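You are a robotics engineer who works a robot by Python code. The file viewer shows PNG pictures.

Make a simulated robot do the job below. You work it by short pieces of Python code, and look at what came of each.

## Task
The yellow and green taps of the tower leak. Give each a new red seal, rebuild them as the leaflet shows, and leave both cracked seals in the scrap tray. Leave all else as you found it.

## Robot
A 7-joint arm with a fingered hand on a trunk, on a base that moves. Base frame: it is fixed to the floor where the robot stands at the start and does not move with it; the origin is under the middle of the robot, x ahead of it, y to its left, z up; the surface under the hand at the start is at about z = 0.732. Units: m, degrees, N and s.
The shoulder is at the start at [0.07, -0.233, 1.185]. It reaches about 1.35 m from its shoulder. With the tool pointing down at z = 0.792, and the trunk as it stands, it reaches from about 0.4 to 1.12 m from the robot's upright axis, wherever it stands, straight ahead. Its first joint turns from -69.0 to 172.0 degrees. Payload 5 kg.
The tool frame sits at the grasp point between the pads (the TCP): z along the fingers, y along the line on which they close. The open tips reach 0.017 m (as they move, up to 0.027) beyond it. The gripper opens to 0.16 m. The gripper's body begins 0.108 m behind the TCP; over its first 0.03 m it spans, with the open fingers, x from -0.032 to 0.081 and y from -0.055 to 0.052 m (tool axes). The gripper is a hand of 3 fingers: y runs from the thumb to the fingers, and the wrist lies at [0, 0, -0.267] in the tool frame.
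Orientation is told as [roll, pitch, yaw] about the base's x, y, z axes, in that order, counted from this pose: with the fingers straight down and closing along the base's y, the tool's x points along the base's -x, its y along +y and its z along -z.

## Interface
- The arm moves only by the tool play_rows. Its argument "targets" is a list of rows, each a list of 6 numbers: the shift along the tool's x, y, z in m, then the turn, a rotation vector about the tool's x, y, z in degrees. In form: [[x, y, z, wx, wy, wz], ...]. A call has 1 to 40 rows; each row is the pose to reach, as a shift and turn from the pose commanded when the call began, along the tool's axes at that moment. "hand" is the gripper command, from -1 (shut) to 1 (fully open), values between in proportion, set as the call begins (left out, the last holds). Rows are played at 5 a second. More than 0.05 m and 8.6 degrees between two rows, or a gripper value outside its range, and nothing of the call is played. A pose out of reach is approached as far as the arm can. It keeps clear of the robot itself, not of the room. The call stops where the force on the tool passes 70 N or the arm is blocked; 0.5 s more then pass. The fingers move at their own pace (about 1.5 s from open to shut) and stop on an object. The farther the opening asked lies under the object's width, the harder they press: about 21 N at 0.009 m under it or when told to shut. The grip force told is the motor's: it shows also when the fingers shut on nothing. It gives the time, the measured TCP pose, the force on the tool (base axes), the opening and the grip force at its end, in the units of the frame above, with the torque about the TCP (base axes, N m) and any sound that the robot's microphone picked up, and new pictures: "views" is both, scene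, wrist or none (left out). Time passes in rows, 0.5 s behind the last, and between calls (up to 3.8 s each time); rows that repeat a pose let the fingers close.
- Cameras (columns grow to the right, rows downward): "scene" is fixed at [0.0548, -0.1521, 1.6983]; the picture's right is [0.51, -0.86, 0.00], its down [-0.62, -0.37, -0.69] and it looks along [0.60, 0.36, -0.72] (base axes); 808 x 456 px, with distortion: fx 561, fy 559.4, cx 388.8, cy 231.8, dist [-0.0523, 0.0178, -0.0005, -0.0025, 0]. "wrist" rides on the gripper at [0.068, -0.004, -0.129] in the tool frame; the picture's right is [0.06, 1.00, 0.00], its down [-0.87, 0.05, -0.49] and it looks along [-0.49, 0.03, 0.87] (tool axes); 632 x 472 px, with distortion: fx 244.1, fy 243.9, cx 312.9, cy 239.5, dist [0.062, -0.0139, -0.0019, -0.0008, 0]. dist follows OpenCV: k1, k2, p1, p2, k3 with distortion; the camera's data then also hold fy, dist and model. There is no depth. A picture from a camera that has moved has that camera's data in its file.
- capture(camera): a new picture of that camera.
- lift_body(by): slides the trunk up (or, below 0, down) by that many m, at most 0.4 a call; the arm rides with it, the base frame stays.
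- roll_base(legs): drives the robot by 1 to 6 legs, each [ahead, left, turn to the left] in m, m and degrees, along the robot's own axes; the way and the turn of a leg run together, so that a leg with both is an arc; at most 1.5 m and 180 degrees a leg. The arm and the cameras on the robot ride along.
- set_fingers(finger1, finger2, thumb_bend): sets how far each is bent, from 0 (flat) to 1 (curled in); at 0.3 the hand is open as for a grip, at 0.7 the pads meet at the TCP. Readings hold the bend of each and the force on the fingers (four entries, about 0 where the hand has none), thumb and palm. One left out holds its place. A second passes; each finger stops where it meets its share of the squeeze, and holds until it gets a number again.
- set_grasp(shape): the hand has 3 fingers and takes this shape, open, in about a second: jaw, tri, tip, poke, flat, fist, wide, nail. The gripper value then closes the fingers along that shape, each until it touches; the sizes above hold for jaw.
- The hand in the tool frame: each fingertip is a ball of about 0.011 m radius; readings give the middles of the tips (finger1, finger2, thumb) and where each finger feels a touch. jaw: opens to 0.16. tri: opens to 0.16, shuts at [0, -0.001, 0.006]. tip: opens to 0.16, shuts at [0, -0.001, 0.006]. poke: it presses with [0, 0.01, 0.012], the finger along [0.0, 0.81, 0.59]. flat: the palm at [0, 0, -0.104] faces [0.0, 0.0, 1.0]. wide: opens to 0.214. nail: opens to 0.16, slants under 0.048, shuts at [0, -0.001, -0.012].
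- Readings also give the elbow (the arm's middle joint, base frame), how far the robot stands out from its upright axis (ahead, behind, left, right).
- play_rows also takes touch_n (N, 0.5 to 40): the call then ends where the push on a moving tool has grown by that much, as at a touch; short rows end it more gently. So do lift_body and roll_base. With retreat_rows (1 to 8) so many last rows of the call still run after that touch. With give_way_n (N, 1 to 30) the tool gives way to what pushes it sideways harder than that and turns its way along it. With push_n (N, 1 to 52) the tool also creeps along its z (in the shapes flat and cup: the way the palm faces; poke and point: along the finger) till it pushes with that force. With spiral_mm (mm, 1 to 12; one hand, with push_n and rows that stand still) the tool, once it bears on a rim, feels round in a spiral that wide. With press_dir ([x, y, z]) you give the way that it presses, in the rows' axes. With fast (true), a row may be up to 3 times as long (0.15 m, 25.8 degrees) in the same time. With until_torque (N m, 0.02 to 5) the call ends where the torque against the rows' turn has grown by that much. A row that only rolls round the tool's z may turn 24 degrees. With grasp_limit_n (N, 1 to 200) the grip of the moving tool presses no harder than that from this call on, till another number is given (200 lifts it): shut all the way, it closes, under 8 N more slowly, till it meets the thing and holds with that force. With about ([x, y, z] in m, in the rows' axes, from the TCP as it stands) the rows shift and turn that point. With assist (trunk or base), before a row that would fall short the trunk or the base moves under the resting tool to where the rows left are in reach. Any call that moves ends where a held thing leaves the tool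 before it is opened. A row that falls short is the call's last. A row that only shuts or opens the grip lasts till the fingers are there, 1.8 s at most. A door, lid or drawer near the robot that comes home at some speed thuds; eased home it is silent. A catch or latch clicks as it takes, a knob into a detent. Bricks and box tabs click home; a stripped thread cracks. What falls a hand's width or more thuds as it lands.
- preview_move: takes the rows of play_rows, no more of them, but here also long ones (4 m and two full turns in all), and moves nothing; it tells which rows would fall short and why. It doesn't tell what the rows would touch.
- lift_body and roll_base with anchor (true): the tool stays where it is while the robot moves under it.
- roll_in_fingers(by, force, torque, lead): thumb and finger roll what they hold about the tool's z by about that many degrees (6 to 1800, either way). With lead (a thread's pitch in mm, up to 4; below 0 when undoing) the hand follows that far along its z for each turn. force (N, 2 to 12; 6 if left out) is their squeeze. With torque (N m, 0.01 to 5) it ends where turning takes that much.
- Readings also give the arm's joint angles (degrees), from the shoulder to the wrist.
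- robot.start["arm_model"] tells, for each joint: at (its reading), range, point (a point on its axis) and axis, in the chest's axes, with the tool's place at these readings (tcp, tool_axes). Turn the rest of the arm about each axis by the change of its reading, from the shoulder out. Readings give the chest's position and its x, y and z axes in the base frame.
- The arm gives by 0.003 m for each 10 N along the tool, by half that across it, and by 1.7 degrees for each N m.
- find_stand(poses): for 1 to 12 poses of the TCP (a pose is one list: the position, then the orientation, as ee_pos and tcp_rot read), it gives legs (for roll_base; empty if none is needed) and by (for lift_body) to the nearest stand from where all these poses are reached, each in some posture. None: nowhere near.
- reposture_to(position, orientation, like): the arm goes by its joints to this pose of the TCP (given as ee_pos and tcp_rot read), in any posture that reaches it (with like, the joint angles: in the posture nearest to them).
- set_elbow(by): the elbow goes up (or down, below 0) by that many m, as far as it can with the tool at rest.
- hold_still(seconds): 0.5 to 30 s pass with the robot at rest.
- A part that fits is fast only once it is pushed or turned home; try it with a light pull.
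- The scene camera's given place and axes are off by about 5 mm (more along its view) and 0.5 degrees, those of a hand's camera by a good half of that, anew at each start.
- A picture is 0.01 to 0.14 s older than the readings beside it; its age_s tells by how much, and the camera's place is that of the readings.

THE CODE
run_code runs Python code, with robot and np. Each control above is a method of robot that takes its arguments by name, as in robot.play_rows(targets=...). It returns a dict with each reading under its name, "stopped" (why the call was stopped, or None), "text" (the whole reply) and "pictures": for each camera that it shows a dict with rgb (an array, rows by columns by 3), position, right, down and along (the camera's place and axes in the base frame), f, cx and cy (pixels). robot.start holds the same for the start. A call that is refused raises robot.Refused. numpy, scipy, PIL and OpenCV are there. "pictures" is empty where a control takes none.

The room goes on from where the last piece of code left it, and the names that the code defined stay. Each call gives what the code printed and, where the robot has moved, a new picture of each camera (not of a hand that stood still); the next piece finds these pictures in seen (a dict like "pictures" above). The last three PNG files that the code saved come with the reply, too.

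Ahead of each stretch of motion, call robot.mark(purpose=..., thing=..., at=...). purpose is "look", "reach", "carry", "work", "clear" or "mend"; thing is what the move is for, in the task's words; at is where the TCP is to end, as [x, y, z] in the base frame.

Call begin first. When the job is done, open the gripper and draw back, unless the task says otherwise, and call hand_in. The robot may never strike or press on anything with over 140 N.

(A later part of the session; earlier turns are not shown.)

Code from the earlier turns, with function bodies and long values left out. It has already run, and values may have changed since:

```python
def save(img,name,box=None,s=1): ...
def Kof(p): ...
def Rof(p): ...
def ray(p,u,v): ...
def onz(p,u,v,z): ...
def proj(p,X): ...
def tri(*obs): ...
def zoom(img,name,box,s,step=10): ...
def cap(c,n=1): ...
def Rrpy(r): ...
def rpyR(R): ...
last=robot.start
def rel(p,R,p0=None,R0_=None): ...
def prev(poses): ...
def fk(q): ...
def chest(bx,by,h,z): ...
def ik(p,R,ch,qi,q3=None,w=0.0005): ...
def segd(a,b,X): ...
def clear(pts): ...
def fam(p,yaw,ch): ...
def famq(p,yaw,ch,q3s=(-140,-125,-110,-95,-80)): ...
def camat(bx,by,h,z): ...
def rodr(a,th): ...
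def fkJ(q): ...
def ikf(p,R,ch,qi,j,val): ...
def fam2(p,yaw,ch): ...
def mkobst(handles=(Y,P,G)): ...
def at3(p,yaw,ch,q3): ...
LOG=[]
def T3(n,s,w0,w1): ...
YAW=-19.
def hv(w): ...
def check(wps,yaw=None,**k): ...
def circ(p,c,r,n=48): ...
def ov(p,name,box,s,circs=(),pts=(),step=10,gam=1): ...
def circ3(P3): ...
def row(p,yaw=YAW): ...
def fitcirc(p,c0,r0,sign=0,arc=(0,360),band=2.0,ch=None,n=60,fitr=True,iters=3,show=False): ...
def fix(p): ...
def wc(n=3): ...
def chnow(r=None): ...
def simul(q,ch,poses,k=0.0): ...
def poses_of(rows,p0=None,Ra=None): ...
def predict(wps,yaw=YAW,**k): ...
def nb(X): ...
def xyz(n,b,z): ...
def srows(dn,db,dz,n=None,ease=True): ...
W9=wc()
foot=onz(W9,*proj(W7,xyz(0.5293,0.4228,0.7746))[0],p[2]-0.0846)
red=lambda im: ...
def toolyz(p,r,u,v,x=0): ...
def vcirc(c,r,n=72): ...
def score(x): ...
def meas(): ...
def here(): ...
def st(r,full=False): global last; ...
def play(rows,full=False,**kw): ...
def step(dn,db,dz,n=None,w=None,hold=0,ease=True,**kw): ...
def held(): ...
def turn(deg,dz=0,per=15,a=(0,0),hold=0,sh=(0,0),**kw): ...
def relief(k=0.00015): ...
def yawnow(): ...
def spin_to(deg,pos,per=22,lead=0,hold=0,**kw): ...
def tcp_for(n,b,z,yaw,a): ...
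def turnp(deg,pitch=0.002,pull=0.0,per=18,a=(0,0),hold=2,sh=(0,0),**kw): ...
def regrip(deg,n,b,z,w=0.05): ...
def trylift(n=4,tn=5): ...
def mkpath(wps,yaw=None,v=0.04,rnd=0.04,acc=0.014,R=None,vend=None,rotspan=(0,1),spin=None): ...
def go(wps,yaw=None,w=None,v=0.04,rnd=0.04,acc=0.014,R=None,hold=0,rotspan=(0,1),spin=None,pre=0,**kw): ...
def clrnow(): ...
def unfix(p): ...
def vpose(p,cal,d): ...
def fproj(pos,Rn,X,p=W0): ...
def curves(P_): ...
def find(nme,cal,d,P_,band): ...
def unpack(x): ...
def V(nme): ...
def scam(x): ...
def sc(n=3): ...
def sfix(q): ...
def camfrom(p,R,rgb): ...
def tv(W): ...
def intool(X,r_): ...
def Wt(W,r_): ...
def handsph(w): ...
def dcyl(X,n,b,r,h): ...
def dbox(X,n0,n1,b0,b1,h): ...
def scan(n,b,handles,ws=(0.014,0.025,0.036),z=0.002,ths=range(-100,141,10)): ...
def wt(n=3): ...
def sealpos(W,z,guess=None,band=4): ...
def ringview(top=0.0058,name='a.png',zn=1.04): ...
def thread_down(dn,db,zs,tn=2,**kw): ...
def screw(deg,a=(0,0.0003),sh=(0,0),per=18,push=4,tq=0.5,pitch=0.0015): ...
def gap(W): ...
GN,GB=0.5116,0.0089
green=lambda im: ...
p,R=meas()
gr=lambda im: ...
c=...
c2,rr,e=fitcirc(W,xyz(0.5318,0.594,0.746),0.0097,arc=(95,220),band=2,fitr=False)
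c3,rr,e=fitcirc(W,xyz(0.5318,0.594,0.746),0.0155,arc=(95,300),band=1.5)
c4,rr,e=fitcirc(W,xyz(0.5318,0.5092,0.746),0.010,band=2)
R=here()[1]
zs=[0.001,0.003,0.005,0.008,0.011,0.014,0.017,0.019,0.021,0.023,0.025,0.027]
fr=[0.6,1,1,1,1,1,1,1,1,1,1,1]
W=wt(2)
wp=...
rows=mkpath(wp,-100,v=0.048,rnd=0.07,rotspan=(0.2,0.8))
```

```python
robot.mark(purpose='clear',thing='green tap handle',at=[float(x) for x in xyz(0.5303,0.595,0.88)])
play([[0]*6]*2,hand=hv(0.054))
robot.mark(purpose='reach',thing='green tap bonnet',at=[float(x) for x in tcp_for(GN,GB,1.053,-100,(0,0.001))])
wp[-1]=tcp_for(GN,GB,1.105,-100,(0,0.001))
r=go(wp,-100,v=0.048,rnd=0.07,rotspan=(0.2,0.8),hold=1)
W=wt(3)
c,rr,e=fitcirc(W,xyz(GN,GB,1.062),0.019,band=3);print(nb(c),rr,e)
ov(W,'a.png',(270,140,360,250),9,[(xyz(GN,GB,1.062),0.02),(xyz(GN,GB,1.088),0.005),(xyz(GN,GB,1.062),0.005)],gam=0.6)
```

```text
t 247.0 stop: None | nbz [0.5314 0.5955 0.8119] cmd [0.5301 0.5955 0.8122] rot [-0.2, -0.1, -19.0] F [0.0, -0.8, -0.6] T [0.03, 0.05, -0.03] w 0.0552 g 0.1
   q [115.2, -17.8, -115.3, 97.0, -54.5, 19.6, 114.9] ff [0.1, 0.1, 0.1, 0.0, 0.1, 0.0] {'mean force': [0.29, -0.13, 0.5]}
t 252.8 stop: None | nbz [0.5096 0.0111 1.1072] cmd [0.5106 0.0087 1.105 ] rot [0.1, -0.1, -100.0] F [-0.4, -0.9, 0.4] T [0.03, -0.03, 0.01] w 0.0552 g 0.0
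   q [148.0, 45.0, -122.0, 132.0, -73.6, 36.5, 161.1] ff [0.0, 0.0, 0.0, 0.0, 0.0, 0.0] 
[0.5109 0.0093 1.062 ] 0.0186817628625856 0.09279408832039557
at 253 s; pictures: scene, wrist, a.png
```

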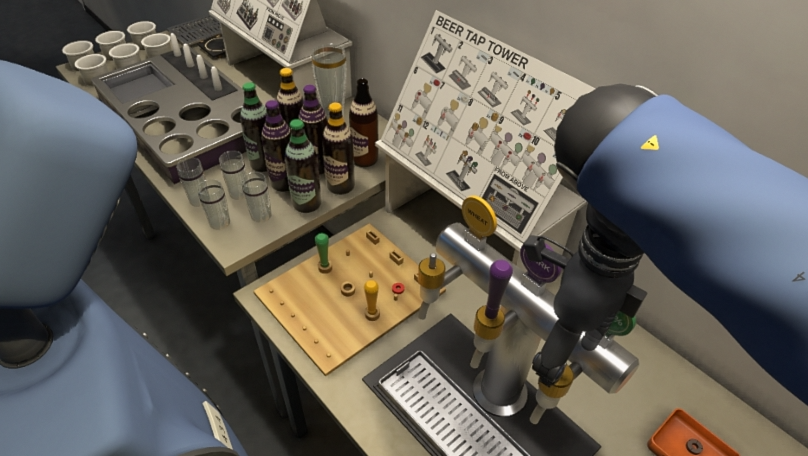

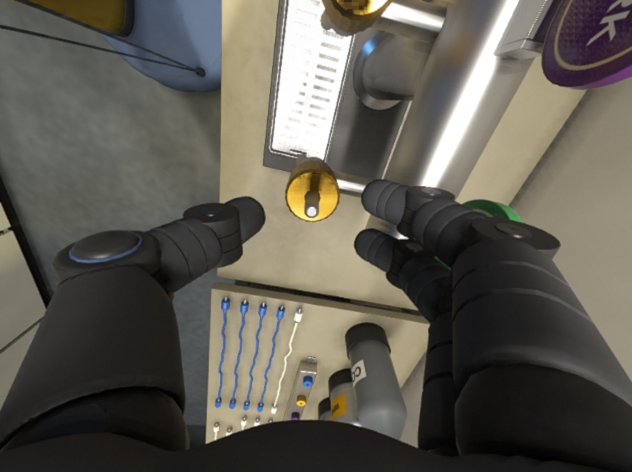

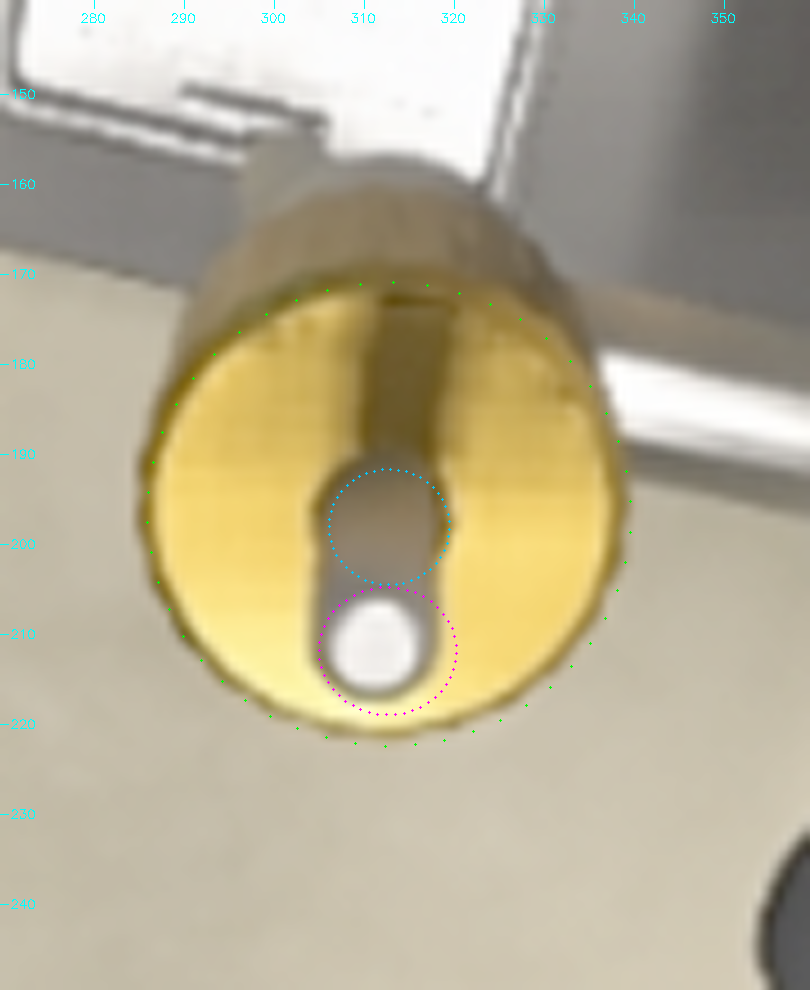

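```python
GN,GB=0.5111,0.0091
zs=np.cumsum([0.004,0.008,0.010,0.010,0.010,0.008,0.004]);zs*= (1.1072-1.0520)/zs[-1]
R=here()[1]
r=play([[*(R.T@xyz(0.0003*min(1,(i+1)/3),-0.0017*min(1,(i+1)/3),-z)),0,0,0] for i,z in enumerate(zs)],touch_n=6)
if not r['stopped']:
    play([[0]*6]*3,hand=-1);held()
```

```text
t 255.4 stop: None | nbz [0.5124 0.0062 1.0504] cmd [0.5109 0.007  1.0498] rot [0.0, -0.1, -99.9] F [-0.5, -0.5, -0.8] T [0.0, 0.02, -0.03] w 0.0552 g 0.0
   q [143.4, 46.0, -123.3, 134.6, -71.4, 30.1, 163.1] ff [0.0, 0.0, 0.1, 0.0, 0.0, 0.1] 
t 256.9 stop: None | nbz [0.5088 0.0064 1.0499] cmd [0.5109 0.007  1.0498] rot [0.1, -0.1, -99.9] F [-0.3, -0.2, 0.4] T [-0.03, -0.02, 0.05] w 0.0309 g 15.1
   q [143.4, 46.1, -123.3, 134.8, -71.3, 30.0, 163.2] ff [6.7, 5.9, 0.1, 0.1, 13.2, 0.0] {'mean force': [0.17, -0.16, 0.07], 'touch': [[0.0107, 0.0203, 0.0061], [-0.0111, 0.0178, 0.0059], [0.001, -0.0177, 0.0057]]}
tips centre [0.002  0.0015] r 0.0176 nbz [0.51   0.0086 1.0444] [[0.015, 0.027, 0.006], [-0.0146, 0.0248, 0.0059], [0.0, -0.027, 0.0055]] [[0.0107, 0.0203, 0.0061], [-0.0111, 0.0178, 0.0059], [0.001, -0.0177, 0.0057]]
at 257 s; pictures: scene, wrist
```

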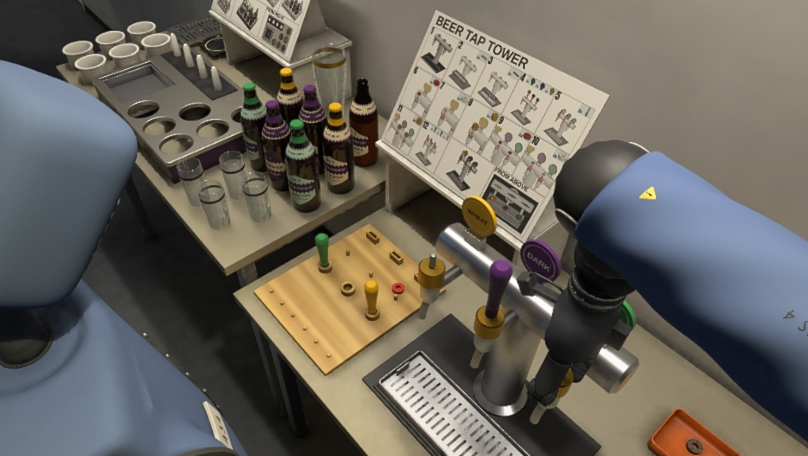

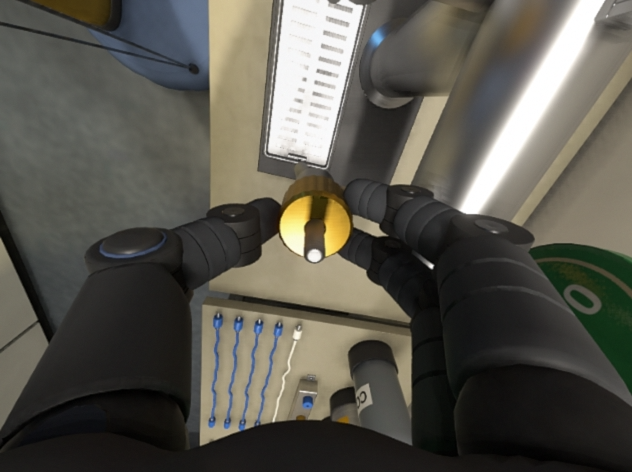

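```python
robot.mark(purpose='work',thing='green tap bonnet',at=[float(x) for x in xyz(GN,GB,1.057)])
play([[0]*6],hand=-1) if False else None
r=turnp(-324,pitch=0.0015,pull=0.001,a=(0.002,0.001),until_torque=1.2,hold=0)
held();print(r.get('heard'))
```

```text
t 261.1 stop: None | nbz [0.5083 0.0086 1.0514] cmd [0.5098 0.0079 1.0521] rot [-0.2, -0.1, -135.8] F [-3.3, 1.4, -3.4] T [-0.02, -0.02, -0.01] w 0.0308 g 20.8
   q [146.7, 44.4, -127.8, 134.8, -67.5, 30.8, -160.5] ff [9.9, 10.7, 0.0, 0.1, 20.5, 0.0] {'touch': [[0.011, 0.0185, 0.0061], [-0.0108, 0.0168, 0.0056], [0.0002, -0.0182, 0.0049]]}
tips centre [0.0019 0.0015] r 0.0176 nbz [0.5105 0.0096 1.0459] [[0.0155, 0.0267, 0.0055], [-0.0156, 0.0241, 0.0057], [0.0, -0.027, 0.0055]] [[0.011, 0.0185, 0.0061], [-0.0108, 0.0168, 0.0056], [0.0002, -0.0182, 0.0049]]
None
at 261 s; pictures: scene, wrist
```

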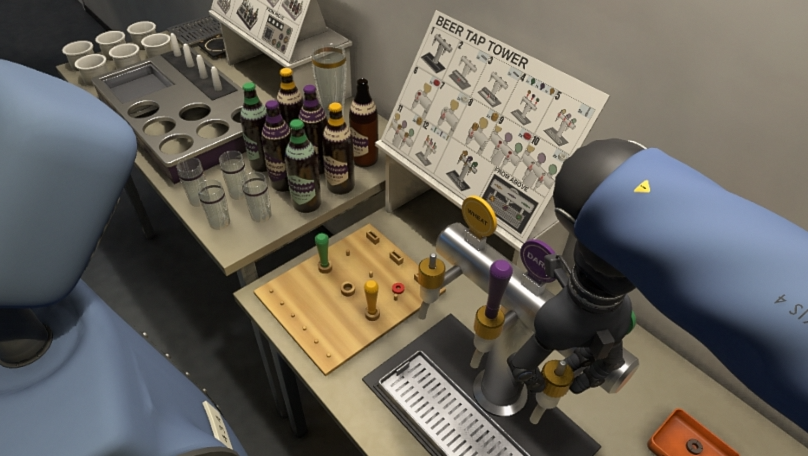

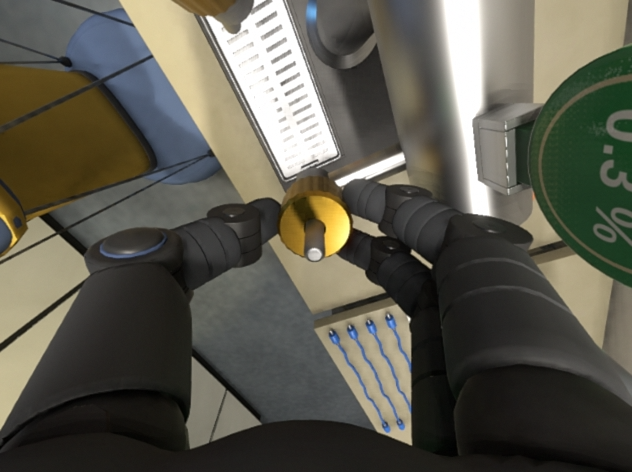

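```python
GN,GB=0.5108,0.0091
def sweep(deg,pull=0.001,tq=0.6):
    c,_=circ3(last['fingertips'])
    p,R=here();a=R.T@(xyz(GN,GB,p[2])-p)
    print('a cmd',a[:2].round(4),'tips',c)
    return turnp(-deg,pitch=0.0015,pull=pull,a=(a[0],a[1]),until_torque=tq,hold=0)
regrip(324,GN,GB,1.0535)
r=sweep(324);held()
if not r['stopped']:
    regrip(324,GN,GB,1.0548)
    r=sweep(324);held()
```

```text
t 265.0 stop: None | nbz [0.5074 0.0081 1.0541] cmd [0.5101 0.009  1.0535] rot [0.0, 0.2, -100.2] F [0.4, 0.3, -1.0] T [-0.01, 0.0, 0.03] w 0.0498 g 0.0
   q [141.2, 46.9, -119.8, 134.5, -73.8, 30.4, 163.4] ff [0.0, 0.0, 0.0, 0.0, 0.0, 0.0] 
t 266.4 stop: None | nbz [0.5074 0.0084 1.0537] cmd [0.5101 0.009  1.0535] rot [-0.1, 0.1, -99.8] F [-0.8, 2.5, 0.2] T [-0.01, -0.01, -0.05] w 0.0324 g 21.2
   q [141.2, 47.0, -119.8, 134.6, -73.7, 30.3, 163.1] ff [9.8, 7.8, 0.0, 0.0, 18.3, 0.0] {'mean force': [0.17, 0.14, 0.22], 'touch': [[0.0114, 0.0184, 0.006], [-0.0097, 0.0196, 0.0064], [-0.0014, -0.019, 0.0031]]}
tips centre [-0.0005  0.0013] r 0.0171 nbz [0.5088 0.0081 1.0482] [[0.015, 0.0248, 0.0059], [-0.0143, 0.0258, 0.006], [0.0002, -0.0268, 0.0046]] [[0.0114, 0.0184, 0.006], [-0.0097, 0.0196, 0.0064], [-0.0014, -0.019, 0.0031]]
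a cmd [0.     0.0007] tips [-0.0005  0.0013]
t 270.4 stop: None | nbz [0.5091 0.0106 1.0544] cmd [0.5102 0.0094 1.0559] rot [0.2, 0.2, -135.7] F [2.8, 1.1, -0.1] T [-0.01, -0.02, -0.02] w 0.0316 g 20.8
   q [146.9, 44.5, -127.3, 134.8, -67.7, 30.8, -160.5] ff [11.2, 8.8, 0.2, 0.0, 17.7, 0.0] {'touch': [[0.0123, 0.0178, 0.006], [-0.0101, 0.0188, 0.0062], [-0.0012, -0.0189, 0.0041]]}
tips centre [0.0012 0.0009] r 0.0178 nbz [0.5104 0.0113 1.0489] [[0.0154, 0.0259, 0.0075], [-0.015, 0.0247, 0.0061], [-0.0001, -0.0279, 0.0038]] [[0.0123, 0.0178, 0.006], [-0.0101, 0.0188, 0.0062], [-0.0012, -0.0189, 0.0041]]
t 274.4 stop: None | nbz [0.51   0.0091 1.0561] cmd [0.5101 0.009  1.0548] rot [0.0, 0.1, -100.5] F [0.3, -0.2, 0.1] T [-0.01, 0.0, 0.02] w 0.0512 g 0.0
   q [141.3, 46.8, -119.7, 134.4, -73.9, 30.5, 163.5] ff [0.0, 0.0, 0.1, 0.1, 0.0, 0.0] 
t 275.9 stop: None | nbz [0.5097 0.0096 1.0558] cmd [0.5101 0.009  1.0548] rot [-0.2, 0.0, -100.1] F [-0.1, 0.9, 0.1] T [0.01, -0.01, -0.04] w 0.034 g 14.8
   q [141.3, 46.8, -119.8, 134.4, -73.9, 30.5, 163.3] ff [6.8, 7.2, 0.0, 0.0, 14.5, 0.0] {'mean force': [-0.1, 0.12, -0.06], 'touch': [[0.0117, 0.0194, 0.0054], [-0.0102, 0.021, 0.0058], [-0.0021, -0.0195, 0.0043]]}
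tips centre [-0.0004  0.0012] r 0.0181 nbz [0.5109 0.0094 1.0503] [[0.015, 0.026, 0.0062], [-0.0147, 0.0266, 0.0065], [0.0, -0.0279, 0.0036]] [[0.0117, 0.0194, 0.0054], [-0.0102, 0.021, 0.0058], [-0.0021, -0.0195, 0.0043]]
a cmd [0.     0.0007] tips [-0.0004  0.0012]
t 280.0 stop: None | nbz [0.5109 0.0102 1.0578] cmd [0.5102 0.0094 1.0572] rot [0.2, 0.1, -135.8] F [1.4, -1.9, -2.8] T [-0.05, -0.07, 0.0] w 0.0316 g 21.1
   q [147.3, 44.1, -127.7, 134.6, -67.5, 31.3, -160.4] ff [10.3, 11.2, 0.1, 0.1, 17.0, 0.0] {'touch': [[0.0116, 0.0191, 0.0064], [-0.0097, 0.0207, 0.0061], [-0.0016, -0.019, 0.0051]]}
tips centre [-0.0011  0.0008] r 0.0181 nbz [0.5112 0.0089 1.0523] [[0.0152, 0.025, 0.0061], [-0.0147, 0.0266, 0.0065], [0.0, -0.0283, 0.0045]] [[0.0116, 0.0191, 0.0064], [-0.0097, 0.0207, 0.0061], [-0.0016, -0.019, 0.0051]]
at 280 s; pictures: scene, wrist
```

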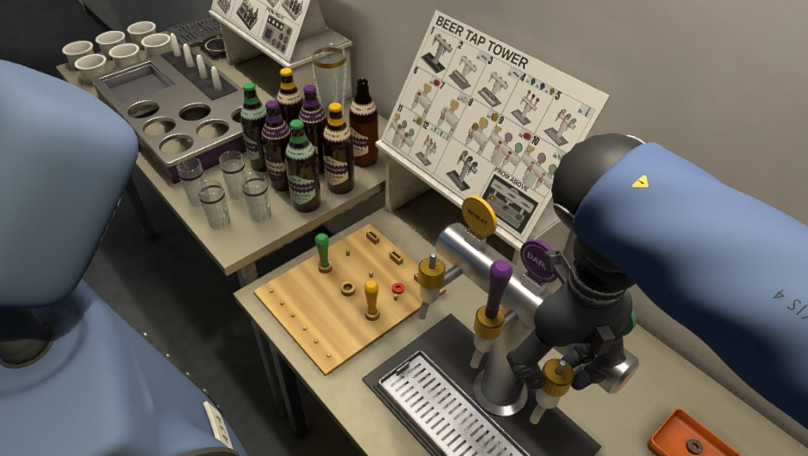

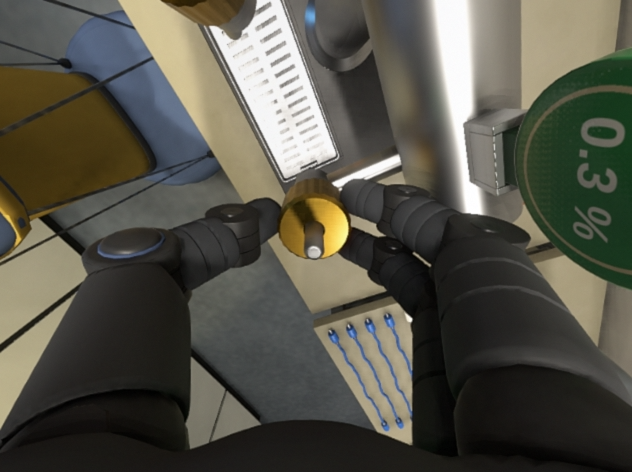

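```python
regrip(260,GN,GB,1.0565)
r=sweep(260,pull=0.003);held()
free=trylift();print(free);held()
```

```text
t 284.2 stop: None | nbz [0.51   0.0085 1.0563] cmd [0.5106 0.0084 1.0565] rot [0.0, 0.0, -36.4] F [-0.8, 0.6, 0.4] T [0.0, -0.03, 0.01] w 0.0489 g 0.0
   q [142.8, 46.4, -121.5, 134.4, -72.7, 30.8, 99.4] ff [0.1, 0.0, 0.1, 0.0, 0.0, 0.1] 
t 285.7 stop: None | nbz [0.51   0.0083 1.0559] cmd [0.5106 0.0084 1.0565] rot [0.1, 0.0, -35.9] F [1.0, -0.7, -0.1] T [0.04, -0.01, 0.04] w 0.0303 g 14.8
   q [142.8, 46.5, -121.5, 134.4, -72.7, 30.7, 99.0] ff [5.7, 7.8, 0.0, 0.0, 14.3, 0.0] {'mean force': [-0.06, 0.12, 0.31], 'touch': [[0.0104, 0.0195, 0.0063], [-0.0123, 0.0181, 0.0065], [0.0011, -0.0191, 0.0057]]}
tips centre [-0.001  0.001] r 0.0175 nbz [0.5113 0.009  1.0504] [[0.0155, 0.0243, 0.0059], [-0.0143, 0.0263, 0.0071], [-0.0004, -0.0275, 0.0052]] [[0.0104, 0.0195, 0.0063], [-0.0123, 0.0181, 0.0065], [0.0011, -0.0191, 0.0057]]
a cmd [0.     0.0007] tips [-0.001  0.001]
t 289.2 stop: None | nbz [0.5092 0.0098 1.0615] cmd [0.5102 0.0094 1.0606] rot [0.1, 0.2, -135.8] F [1.7, -0.6, -0.7] T [-0.04, -0.05, -0.02] w 0.0295 g 19.2
   q [147.8, 44.1, -127.9, 134.5, -67.4, 31.7, -160.7] ff [10.9, 12.4, 0.0, 0.0, 19.4, 0.0] {'touch': [[0.0104, 0.0182, 0.0056], [-0.0134, 0.0188, 0.007], [0.0005, -0.0186, 0.0047]]}
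tips centre [0.0001 0.0008] r 0.0173 nbz [0.51   0.0096 1.056 ] [[0.0161, 0.0241, 0.0058], [-0.015, 0.0247, 0.0066], [-0.0004, -0.0275, 0.0052]] [[0.0104, 0.0182, 0.0056], [-0.0134, 0.0188, 0.007], [0.0005, -0.0186, 0.0047]]
t 290.5 stop: None | nbz [0.509  0.0102 1.0699] cmd [0.5104 0.0094 1.0686] rot [0.0, 0.0, -136.1] F [0.2, 0.5, -2.4] T [0.03, -0.03, 0.02] w 0.0303 g 20.8
   q [148.3, 44.0, -127.5, 134.0, -68.0, 32.8, -160.8] ff [8.6, 10.4, 0.1, 0.0, 16.9, 0.0] {'touch': [[0.0103, 0.0188, 0.0063], [-0.0125, 0.0186, 0.0068], [0.0014, -0.0195, 0.0048]]}
True
tips centre [-0.0006  0.0012] r 0.0177 nbz [0.5098 0.0091 1.0644] [[0.0153, 0.0251, 0.0063], [-0.0153, 0.0259, 0.0071], [-0.0004, -0.0275, 0.0052]] [[0.0103, 0.0188, 0.0063], [-0.0125, 0.0186, 0.0068], [0.0014, -0.0195, 0.0048]]
at 290 s; pictures: scene, wrist
```

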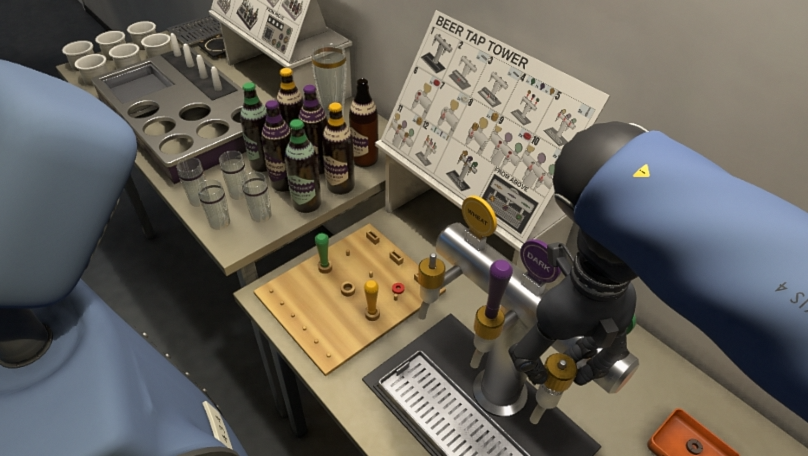

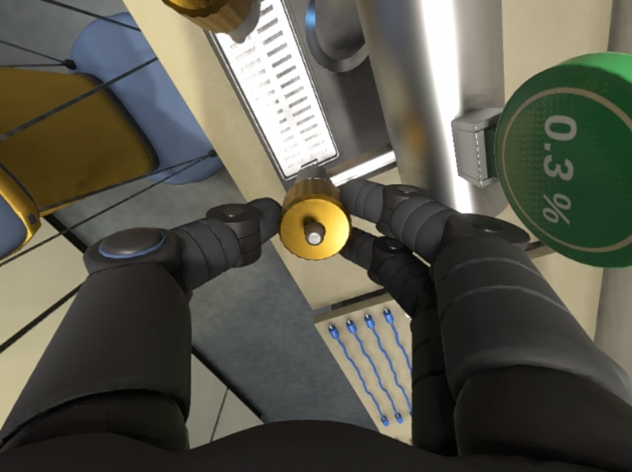

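```python
robot.mark(purpose='carry',thing='green tap bonnet',at=[float(x) for x in xyz(0.455,0.42,0.754)])
R=here()[1]
r=play([[*(R.T@xyz(0,0,z)),0,0,0] for z in (0.005,0.012,0.02,0.029,0.038,0.047,0.056)])
wp=[xyz(0.509,0.0094,1.245),xyz(0.48,0.24,1.24),xyz(0.455,0.42,1.08),xyz(0.455,0.42,0.768)]
rows=mkpath(wp,YAW,v=0.046,rnd=0.08,spin=243,rotspan=(0.1,0.75))
for q in poses_of(rows): print(nb(q[0]),rpyR(q[1]).round())
o=simul(last['joint angles'],chnow(),poses_of(rows));print(o[-1][0].round(),min(clear(x[1]) for x in o))
print(robot.preview_move(targets=rows)['text'])
```

```text
t 292.4 stop: None | nbz [0.5096 0.0111 1.1252] cmd [0.5104 0.0094 1.1246] rot [0.0, 0.1, -136.1] F [0.1, -0.6, -0.8] T [0.02, -0.01, -0.02] w 0.0309 g 20.9
   q [152.4, 43.4, -125.8, 131.1, -71.0, 38.9, -163.4] ff [9.8, 12.0, 0.1, 0.0, 19.6, 0.0] {'touch': [[0.0107, 0.0194, 0.0068], [-0.0113, 0.0194, 0.0059], [0.0016, -0.0197, 0.0054]]}
[0.5103 0.0094 1.1342] [   0.    0. -136.]
[0.5101 0.0094 1.1576] [   0.    0. -136.]
[0.5093 0.0115 1.1946] [   0.    0. -136.]
[0.506  0.0342 1.232 ] [   0.    0. -149.]
[0.5005 0.0769 1.2433] [   0.    0. -168.]
[0.4949 0.1217 1.2426] [  0.   0. 172.]
[0.4892 0.1665 1.2414] [  0.   0. 153.]
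[0.4836 0.2108 1.2349] [  0.   0. 133.]
[0.4781 0.2527 1.2192] [  0.   0. 114.]
[0.473  0.2903 1.1948] [ 0.  0. 94.]
[0.4683 0.3241 1.1652] [ 0.  0. 74.]
[0.4637 0.3577 1.1354] [ 0.  0. 55.]
[0.4594 0.3882 1.1025] [ 0.  0. 35.]
[0.4565 0.4092 1.0628] [ 0.  0. 16.]
[0.4551 0.419  1.0188] [ 0.  0. -4.]
[0.455  0.42   0.9737] [  0.   0. -19.]
[0.455  0.42   0.9285] [  0.   0. -19.]
[0.455  0.42   0.8833] [  0.   0. -19.]
[0.455  0.42   0.8381] [  0.   0. -19.]
[0.455 0.42  0.801] [  0.   0. -19.]
[0.455  0.42   0.7776] [  0.   0. -19.]
[0.455 0.42  0.768] [  0.   0. -19.]
[ 105.   -2. -112.  120.  -63.    3.  119.] 0.10780421604038698
every row is in reach
fingertips at the last pose, as now bent (base frame): [[0.559, 0.281, 0.762], [0.587, 0.272, 0.761], [0.556, 0.227, 0.764]]
at 292 s; pictures: scene, wrist
```

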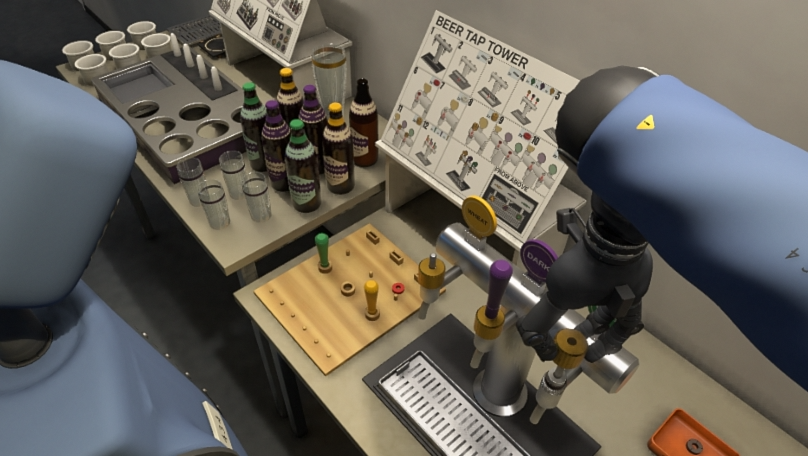

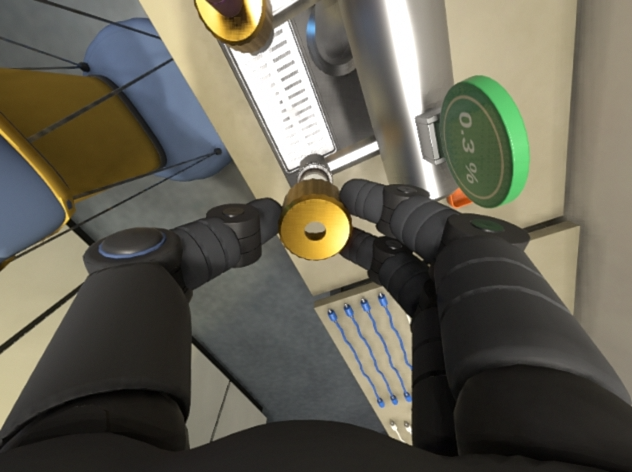

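```python
r=play(rows,fast=True);print('clr',clrnow())
if not r['stopped'] and clrnow()>0.08:
    r=thread_down(0,0,[0.003,0.006,0.008,0.010,0.012,0.014,0.016,0.018,0.02],tn=3)
    held()
```

```text
t 297.5 stop: None | nbz [0.4548 0.4208 0.7667] cmd [0.455 0.42  0.768] rot [-0.1, 0.1, -19.1] F [0.0, 0.4, -1.7] T [0.03, 0.01, 0.0] w 0.031 g 20.7
   q [105.8, -1.9, -111.9, 120.6, -63.2, 2.7, 119.4] ff [10.4, 11.9, 0.0, 0.0, 19.5, 0.1] {'touch': [[0.0105, 0.0184, 0.0055], [-0.0123, 0.0195, 0.0061], [0.0014, -0.019, 0.0054]]}
clr 0.11255249105788648
t 299.7 stop: stopped in row 8: the force on the tool changed by as much as was asked; the commanded pose now lies on the row's line, as far along as the tool got | nbz [0.4535 0.419  0.754 ] cmd [0.455 0.42  0.754] rot [0.0, 0.1, -19.1] F [0.1, -0.3, 0.4] T [0.02, -0.01, 0.02] w 0.0311 g 20.8
   q [104.7, -2.0, -112.7, 120.4, -63.0, 1.4, 119.1] ff [10.6, 12.7, 0.0, 0.1, 20.7, 0.1] {'touch': [[0.0108, 0.0183, 0.0062], [-0.0122, 0.0173, 0.0059], [0.0015, -0.0192, 0.0052]]}
tips centre [0.0004 0.0007] r 0.0176 nbz [0.4531 0.4197 0.7485] [[0.0153, 0.0251, 0.0063], [-0.0153, 0.0246, 0.0059], [-0.0002, -0.0279, 0.0034]] [[0.0108, 0.0183, 0.0062], [-0.0122, 0.0173, 0.0059], [0.0015, -0.0192, 0.0052]]
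at 300 s; pictures: scene, wrist
```

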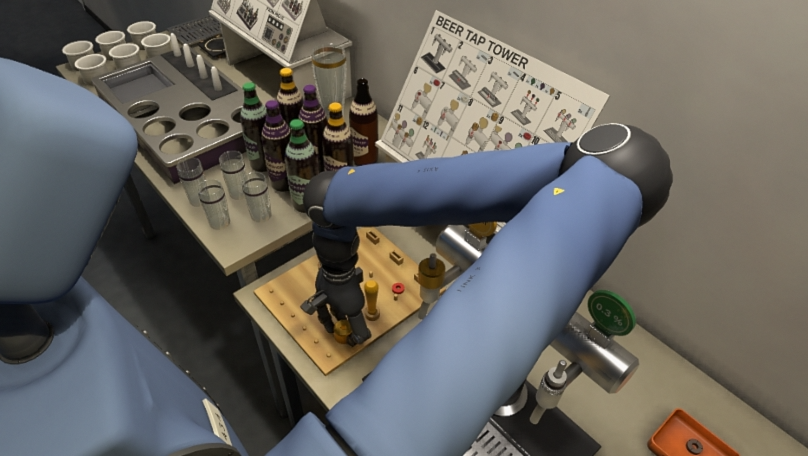

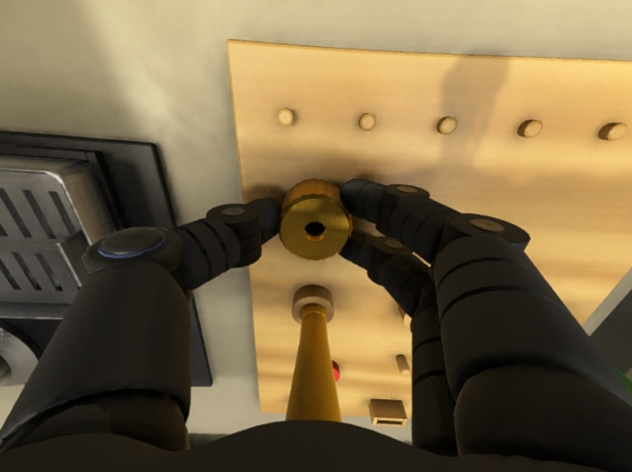

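```python
BON_put2=nb(held()).copy()
robot.mark(purpose='clear',thing='green tap bonnet',at=[float(x) for x in xyz(0.455,0.42,0.89)])
r=go([xyz(0.455,0.42,0.89)],w=0.056,pre=2,v=0.045)
robot.mark(purpose='reach',thing='green tap washer',at=[float(x) for x in xyz(GN,GB,1.05)])
st(robot.set_grasp(shape='nail'))
wp=[xyz(0.455,0.42,1.08),xyz(0.48,0.25,1.23),xyz(GN+0.0015,GB,1.235),xyz(GN+0.0015,GB,1.10)]
rows=mkpath(wp,YAW,v=0.048,rnd=0.075)
for q in poses_of(rows): print(nb(q[0]))
print(robot.preview_move(targets=rows)['text'])
```

```text
tips centre [0.0004 0.0007] r 0.0176 nbz [0.4531 0.4197 0.7485] [[0.0153, 0.0251, 0.0063], [-0.0153, 0.0246, 0.0059], [-0.0002, -0.0279, 0.0034]] [[0.0108, 0.0183, 0.0062], [-0.0122, 0.0173, 0.0059], [0.0015, -0.0192, 0.0052]]
t 302.8 stop: None | nbz [0.4533 0.4202 0.8903] cmd [0.455 0.42  0.89 ] rot [0.0, 0.1, -19.1] F [1.1, 0.4, 0.1] T [-0.02, -0.02, -0.01] w 0.056 g 0.0
   q [114.5, 1.5, -103.0, 123.1, -66.6, 13.9, 120.9] ff [0.0, 0.0, 0.1, 0.0, 0.0, 0.0] 
t 303.6 stop: None | nbz [0.453  0.4201 0.8902] cmd [0.455 0.42  0.89 ] rot [0.0, 0.1, -19.1] F [0.3, 0.7, 0.5] T [-0.03, 0.0, 0.02] w 0.1597 g 0.2
   q [114.5, 1.5, -103.0, 123.1, -66.6, 13.9, 120.9] ff [0.0, 0.0, 0.0, 0.0, 0.0, 0.1] 
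[0.455  0.42   0.8996]
[0.455 0.42  0.923]
[0.455 0.42  0.96 ]
[0.455  0.4199 1.0071]
[0.456  0.4133 1.0536]
[0.4589 0.3935 1.096 ]
[0.4635 0.3624 1.1308]
[0.4686 0.3273 1.1618]
[0.4739 0.2917 1.1921]
[0.4796 0.2514 1.2156]
[0.4858 0.2067 1.2286]
[0.492  0.1602 1.2319]
[0.4983 0.1135 1.2328]
[0.5046 0.0669 1.2326]
[0.5101 0.0255 1.2134]
[0.5122 0.0096 1.17  ]
[0.5123 0.0091 1.133 ]
[0.5123 0.0091 1.1096]
[0.5123 0.0091 1.1   ]
every row is in reach
fingertips at the last pose, as now bent (base frame): [[0.501, -0.068, 1.094], [0.53, -0.076, 1.094], [0.457, -0.241, 1.096]]
at 304 s; pictures: scene, wrist
```

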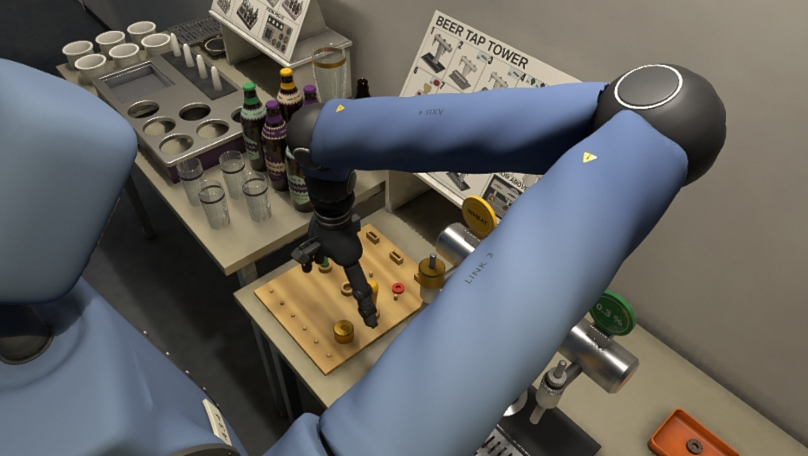

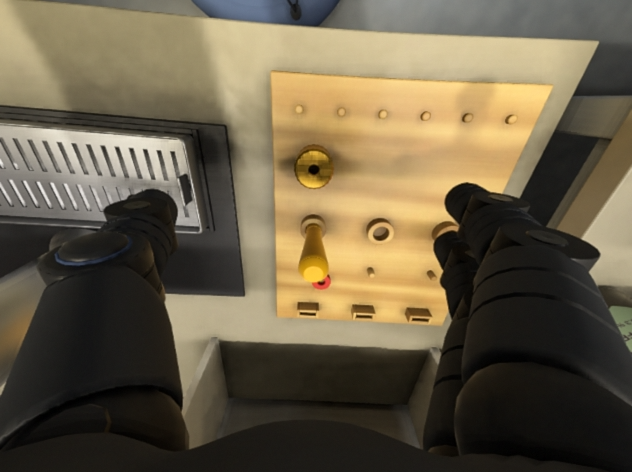

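```python
r=play(rows+[rows[-1]],hand=hv(0.037))
W=wt(3)
c,rr,e=fitcirc(W,xyz(GN,GB,1.058),0.012,band=3);print(nb(c),rr,e)
ov(W,'a.png',(275,150,355,245),11,[(xyz(GN,GB,1.058),0.012),(xyz(GN,GB,1.088),0.005),(xyz(GN,GB,1.048),0.0135),(xyz(GN,GB,1.040),0.016)],gam=0.7)
print(last['fingertips'])
```

```text
t 308.0 stop: None | nbz [0.5118 0.0084 1.1003] cmd [0.5123 0.0091 1.1   ] rot [-0.1, 0.2, -19.1] F [-0.2, 0.1, -1.1] T [-0.02, 0.02, 0.02] w 0.0371 g 0.0
   q [148.5, 44.7, -123.6, 132.0, -72.5, 36.2, 80.0] ff [0.0, 0.0, 0.0, 0.0, 0.0, 0.1] 
[0.509 0.009 1.058] 0.012648732010944748 0.37695250027523897
[[0.0146, 0.0286, -0.0125], [-0.0146, 0.029, -0.0121], [0.0, -0.0304, -0.0131]]
at 308 s; pictures: scene, wrist, a.png
```

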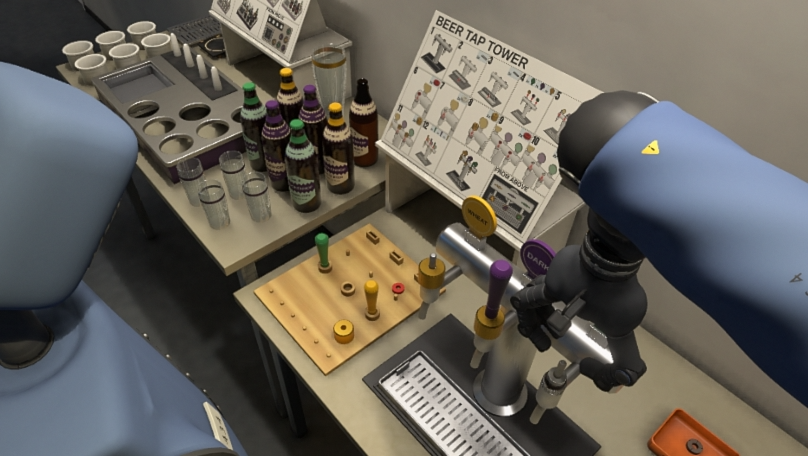

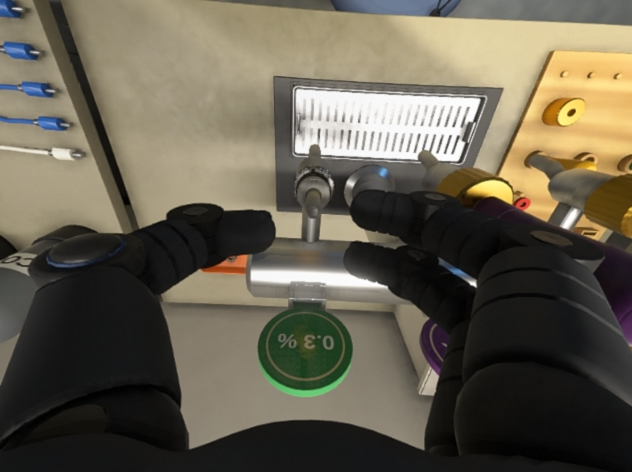

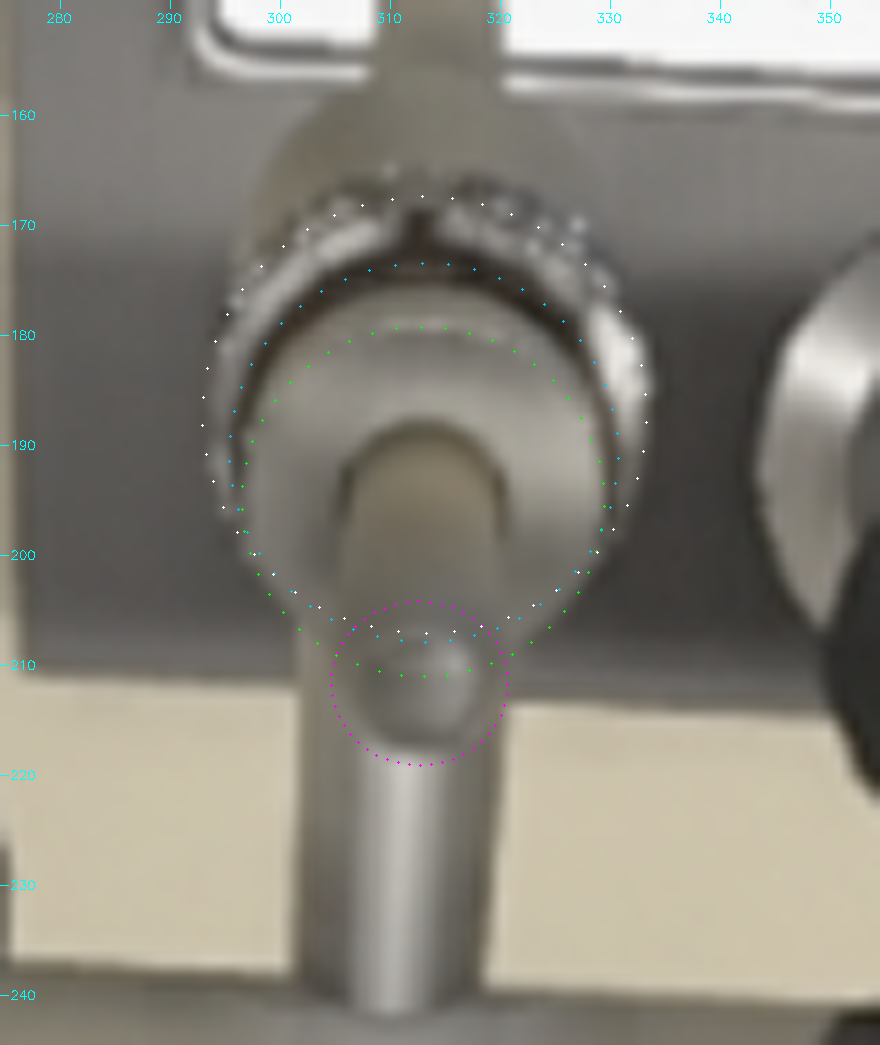

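```python
r=step(-0.0003,0.0007,1.0502-1.1003,n=5,hold=1)
W=wt(3);T=tv(W);zt=meas()[0][2]
c,rr,e=fitcirc(W,xyz(GN,GB,1.058),0.012,band=2,arc=(-100,100),fitr=False);print(nb(c),rr,e)
ov(W,'a.png',(265,185,365,285),9,[(xyz(GN,GB,1.058),0.012),(xyz(GN,GB,1.088),0.005),(xyz(GN,GB,1.048),0.0135),(xyz(GN,GB,1.040),0.016)],gam=0.7)
```

```text
t 309.3 stop: None | nbz [0.5117 0.0099 1.0511] cmd [0.512  0.0098 1.0499] rot [-0.1, 0.1, -19.1] F [0.2, 0.6, -0.6] T [-0.02, 0.0, 0.01] w 0.0371 g 0.0
   q [144.3, 45.1, -124.6, 134.4, -70.1, 30.5, 82.4] ff [0.2, 0.0, 0.1, 0.0, 0.0, 0.1] 
[0.511  0.0091 1.058 ] 0.012 0.22624318305691335
at 309 s; pictures: scene, wrist, a.png
```

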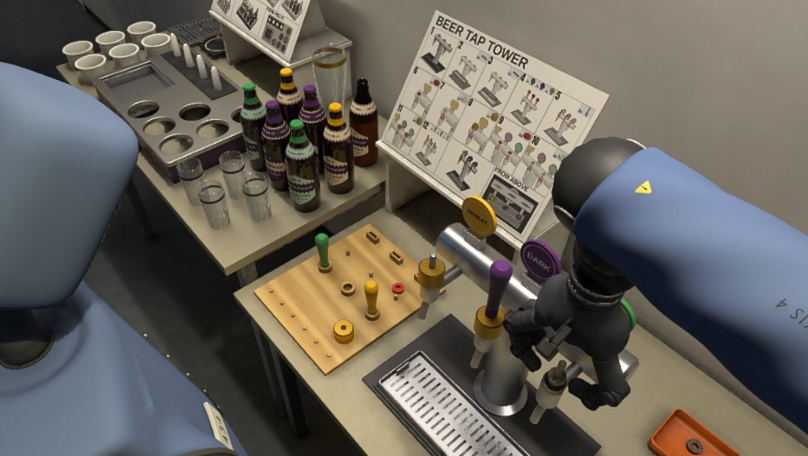

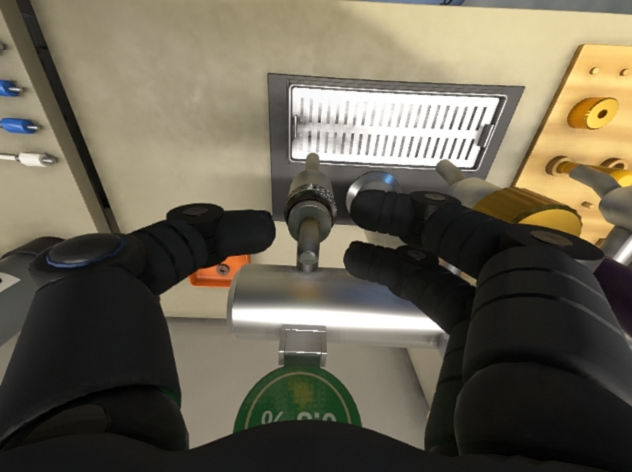

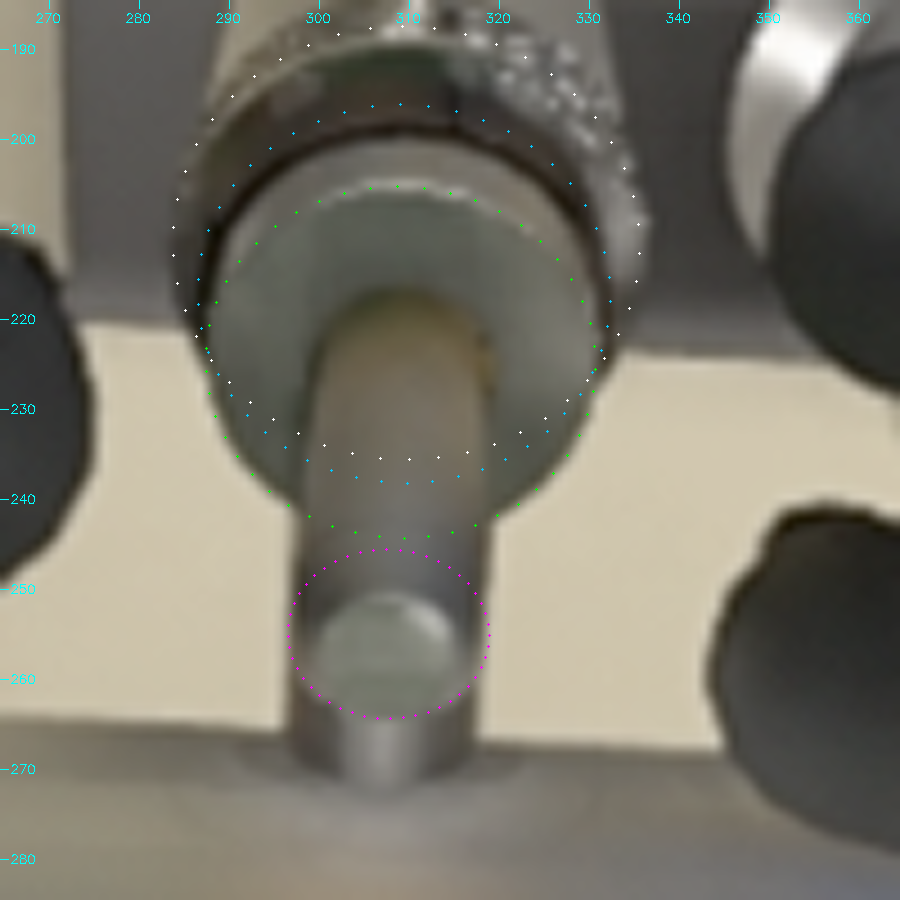

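```python
r=play([[0]*6]*4,hand=-1,grasp_limit_n=8);held()
if r['finger_force']>5 and 0.007<r['gripper_width']<0.014:
    robot.mark(purpose='carry',thing='green tap washer',at=[float(x) for x in xyz(0.455,0.545,0.736)])
    R=here()[1]
    r=play([[*(R.T@xyz(-0.0005,-0.0004,z)),0,0,0] for z in (0.003,0.008,0.015,0.023,0.031,0.039,0.047,0.053)],touch_n=5)
    W=wt(3);ov(W,'a.png',(270,150,360,260),9,gam=0.7)
```

```text
t 311.7 stop: None | nbz [0.5116 0.0099 1.0515] cmd [0.512  0.0098 1.0499] rot [0.0, 0.1, -19.1] F [0.2, 0.6, -0.4] T [-0.03, -0.03, -0.06] w 0.011 g 7.3
   q [144.4, 45.1, -124.6, 134.4, -70.1, 30.6, 82.4] ff [3.8, 4.5, 0.0, 0.0, 7.1, 0.0] {'mean force': [0.04, -0.33, 0.58], 'touch': [[0.0088, 0.0088, -0.0022], [-0.0092, 0.0061, -0.0017], [0.0021, -0.0114, -0.0026]]}
tips centre [0.0024 0.0002] r 0.0093 nbz [0.5092 0.0101 1.046 ] [[0.0157, 0.0155, -0.0128], [-0.0137, 0.0126, -0.0122], [0.0006, -0.0201, -0.0136]] [[0.0088, 0.0088, -0.0022], [-0.0092, 0.0061, -0.0017], [0.0021, -0.0114, -0.0026]]
t 314.3 stop: None | nbz [0.5109 0.0091 1.1037] cmd [0.5115 0.0094 1.1029] rot [0.0, 0.1, -19.1] F [-0.3, -0.8, 0.2] T [0.01, -0.02, 0.01] w 0.0096 g 7.9
   q [148.9, 44.7, -123.6, 132.1, -72.5, 36.5, 80.0] ff [4.5, 4.1, 0.1, 0.1, 6.1, 0.1] {'touch': [[0.0091, 0.0081, -0.0015], [-0.0091, 0.0047, -0.002], [0.002, -0.0125, -0.0023]]}
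at 314 s; pictures: scene, wrist, a.png
```

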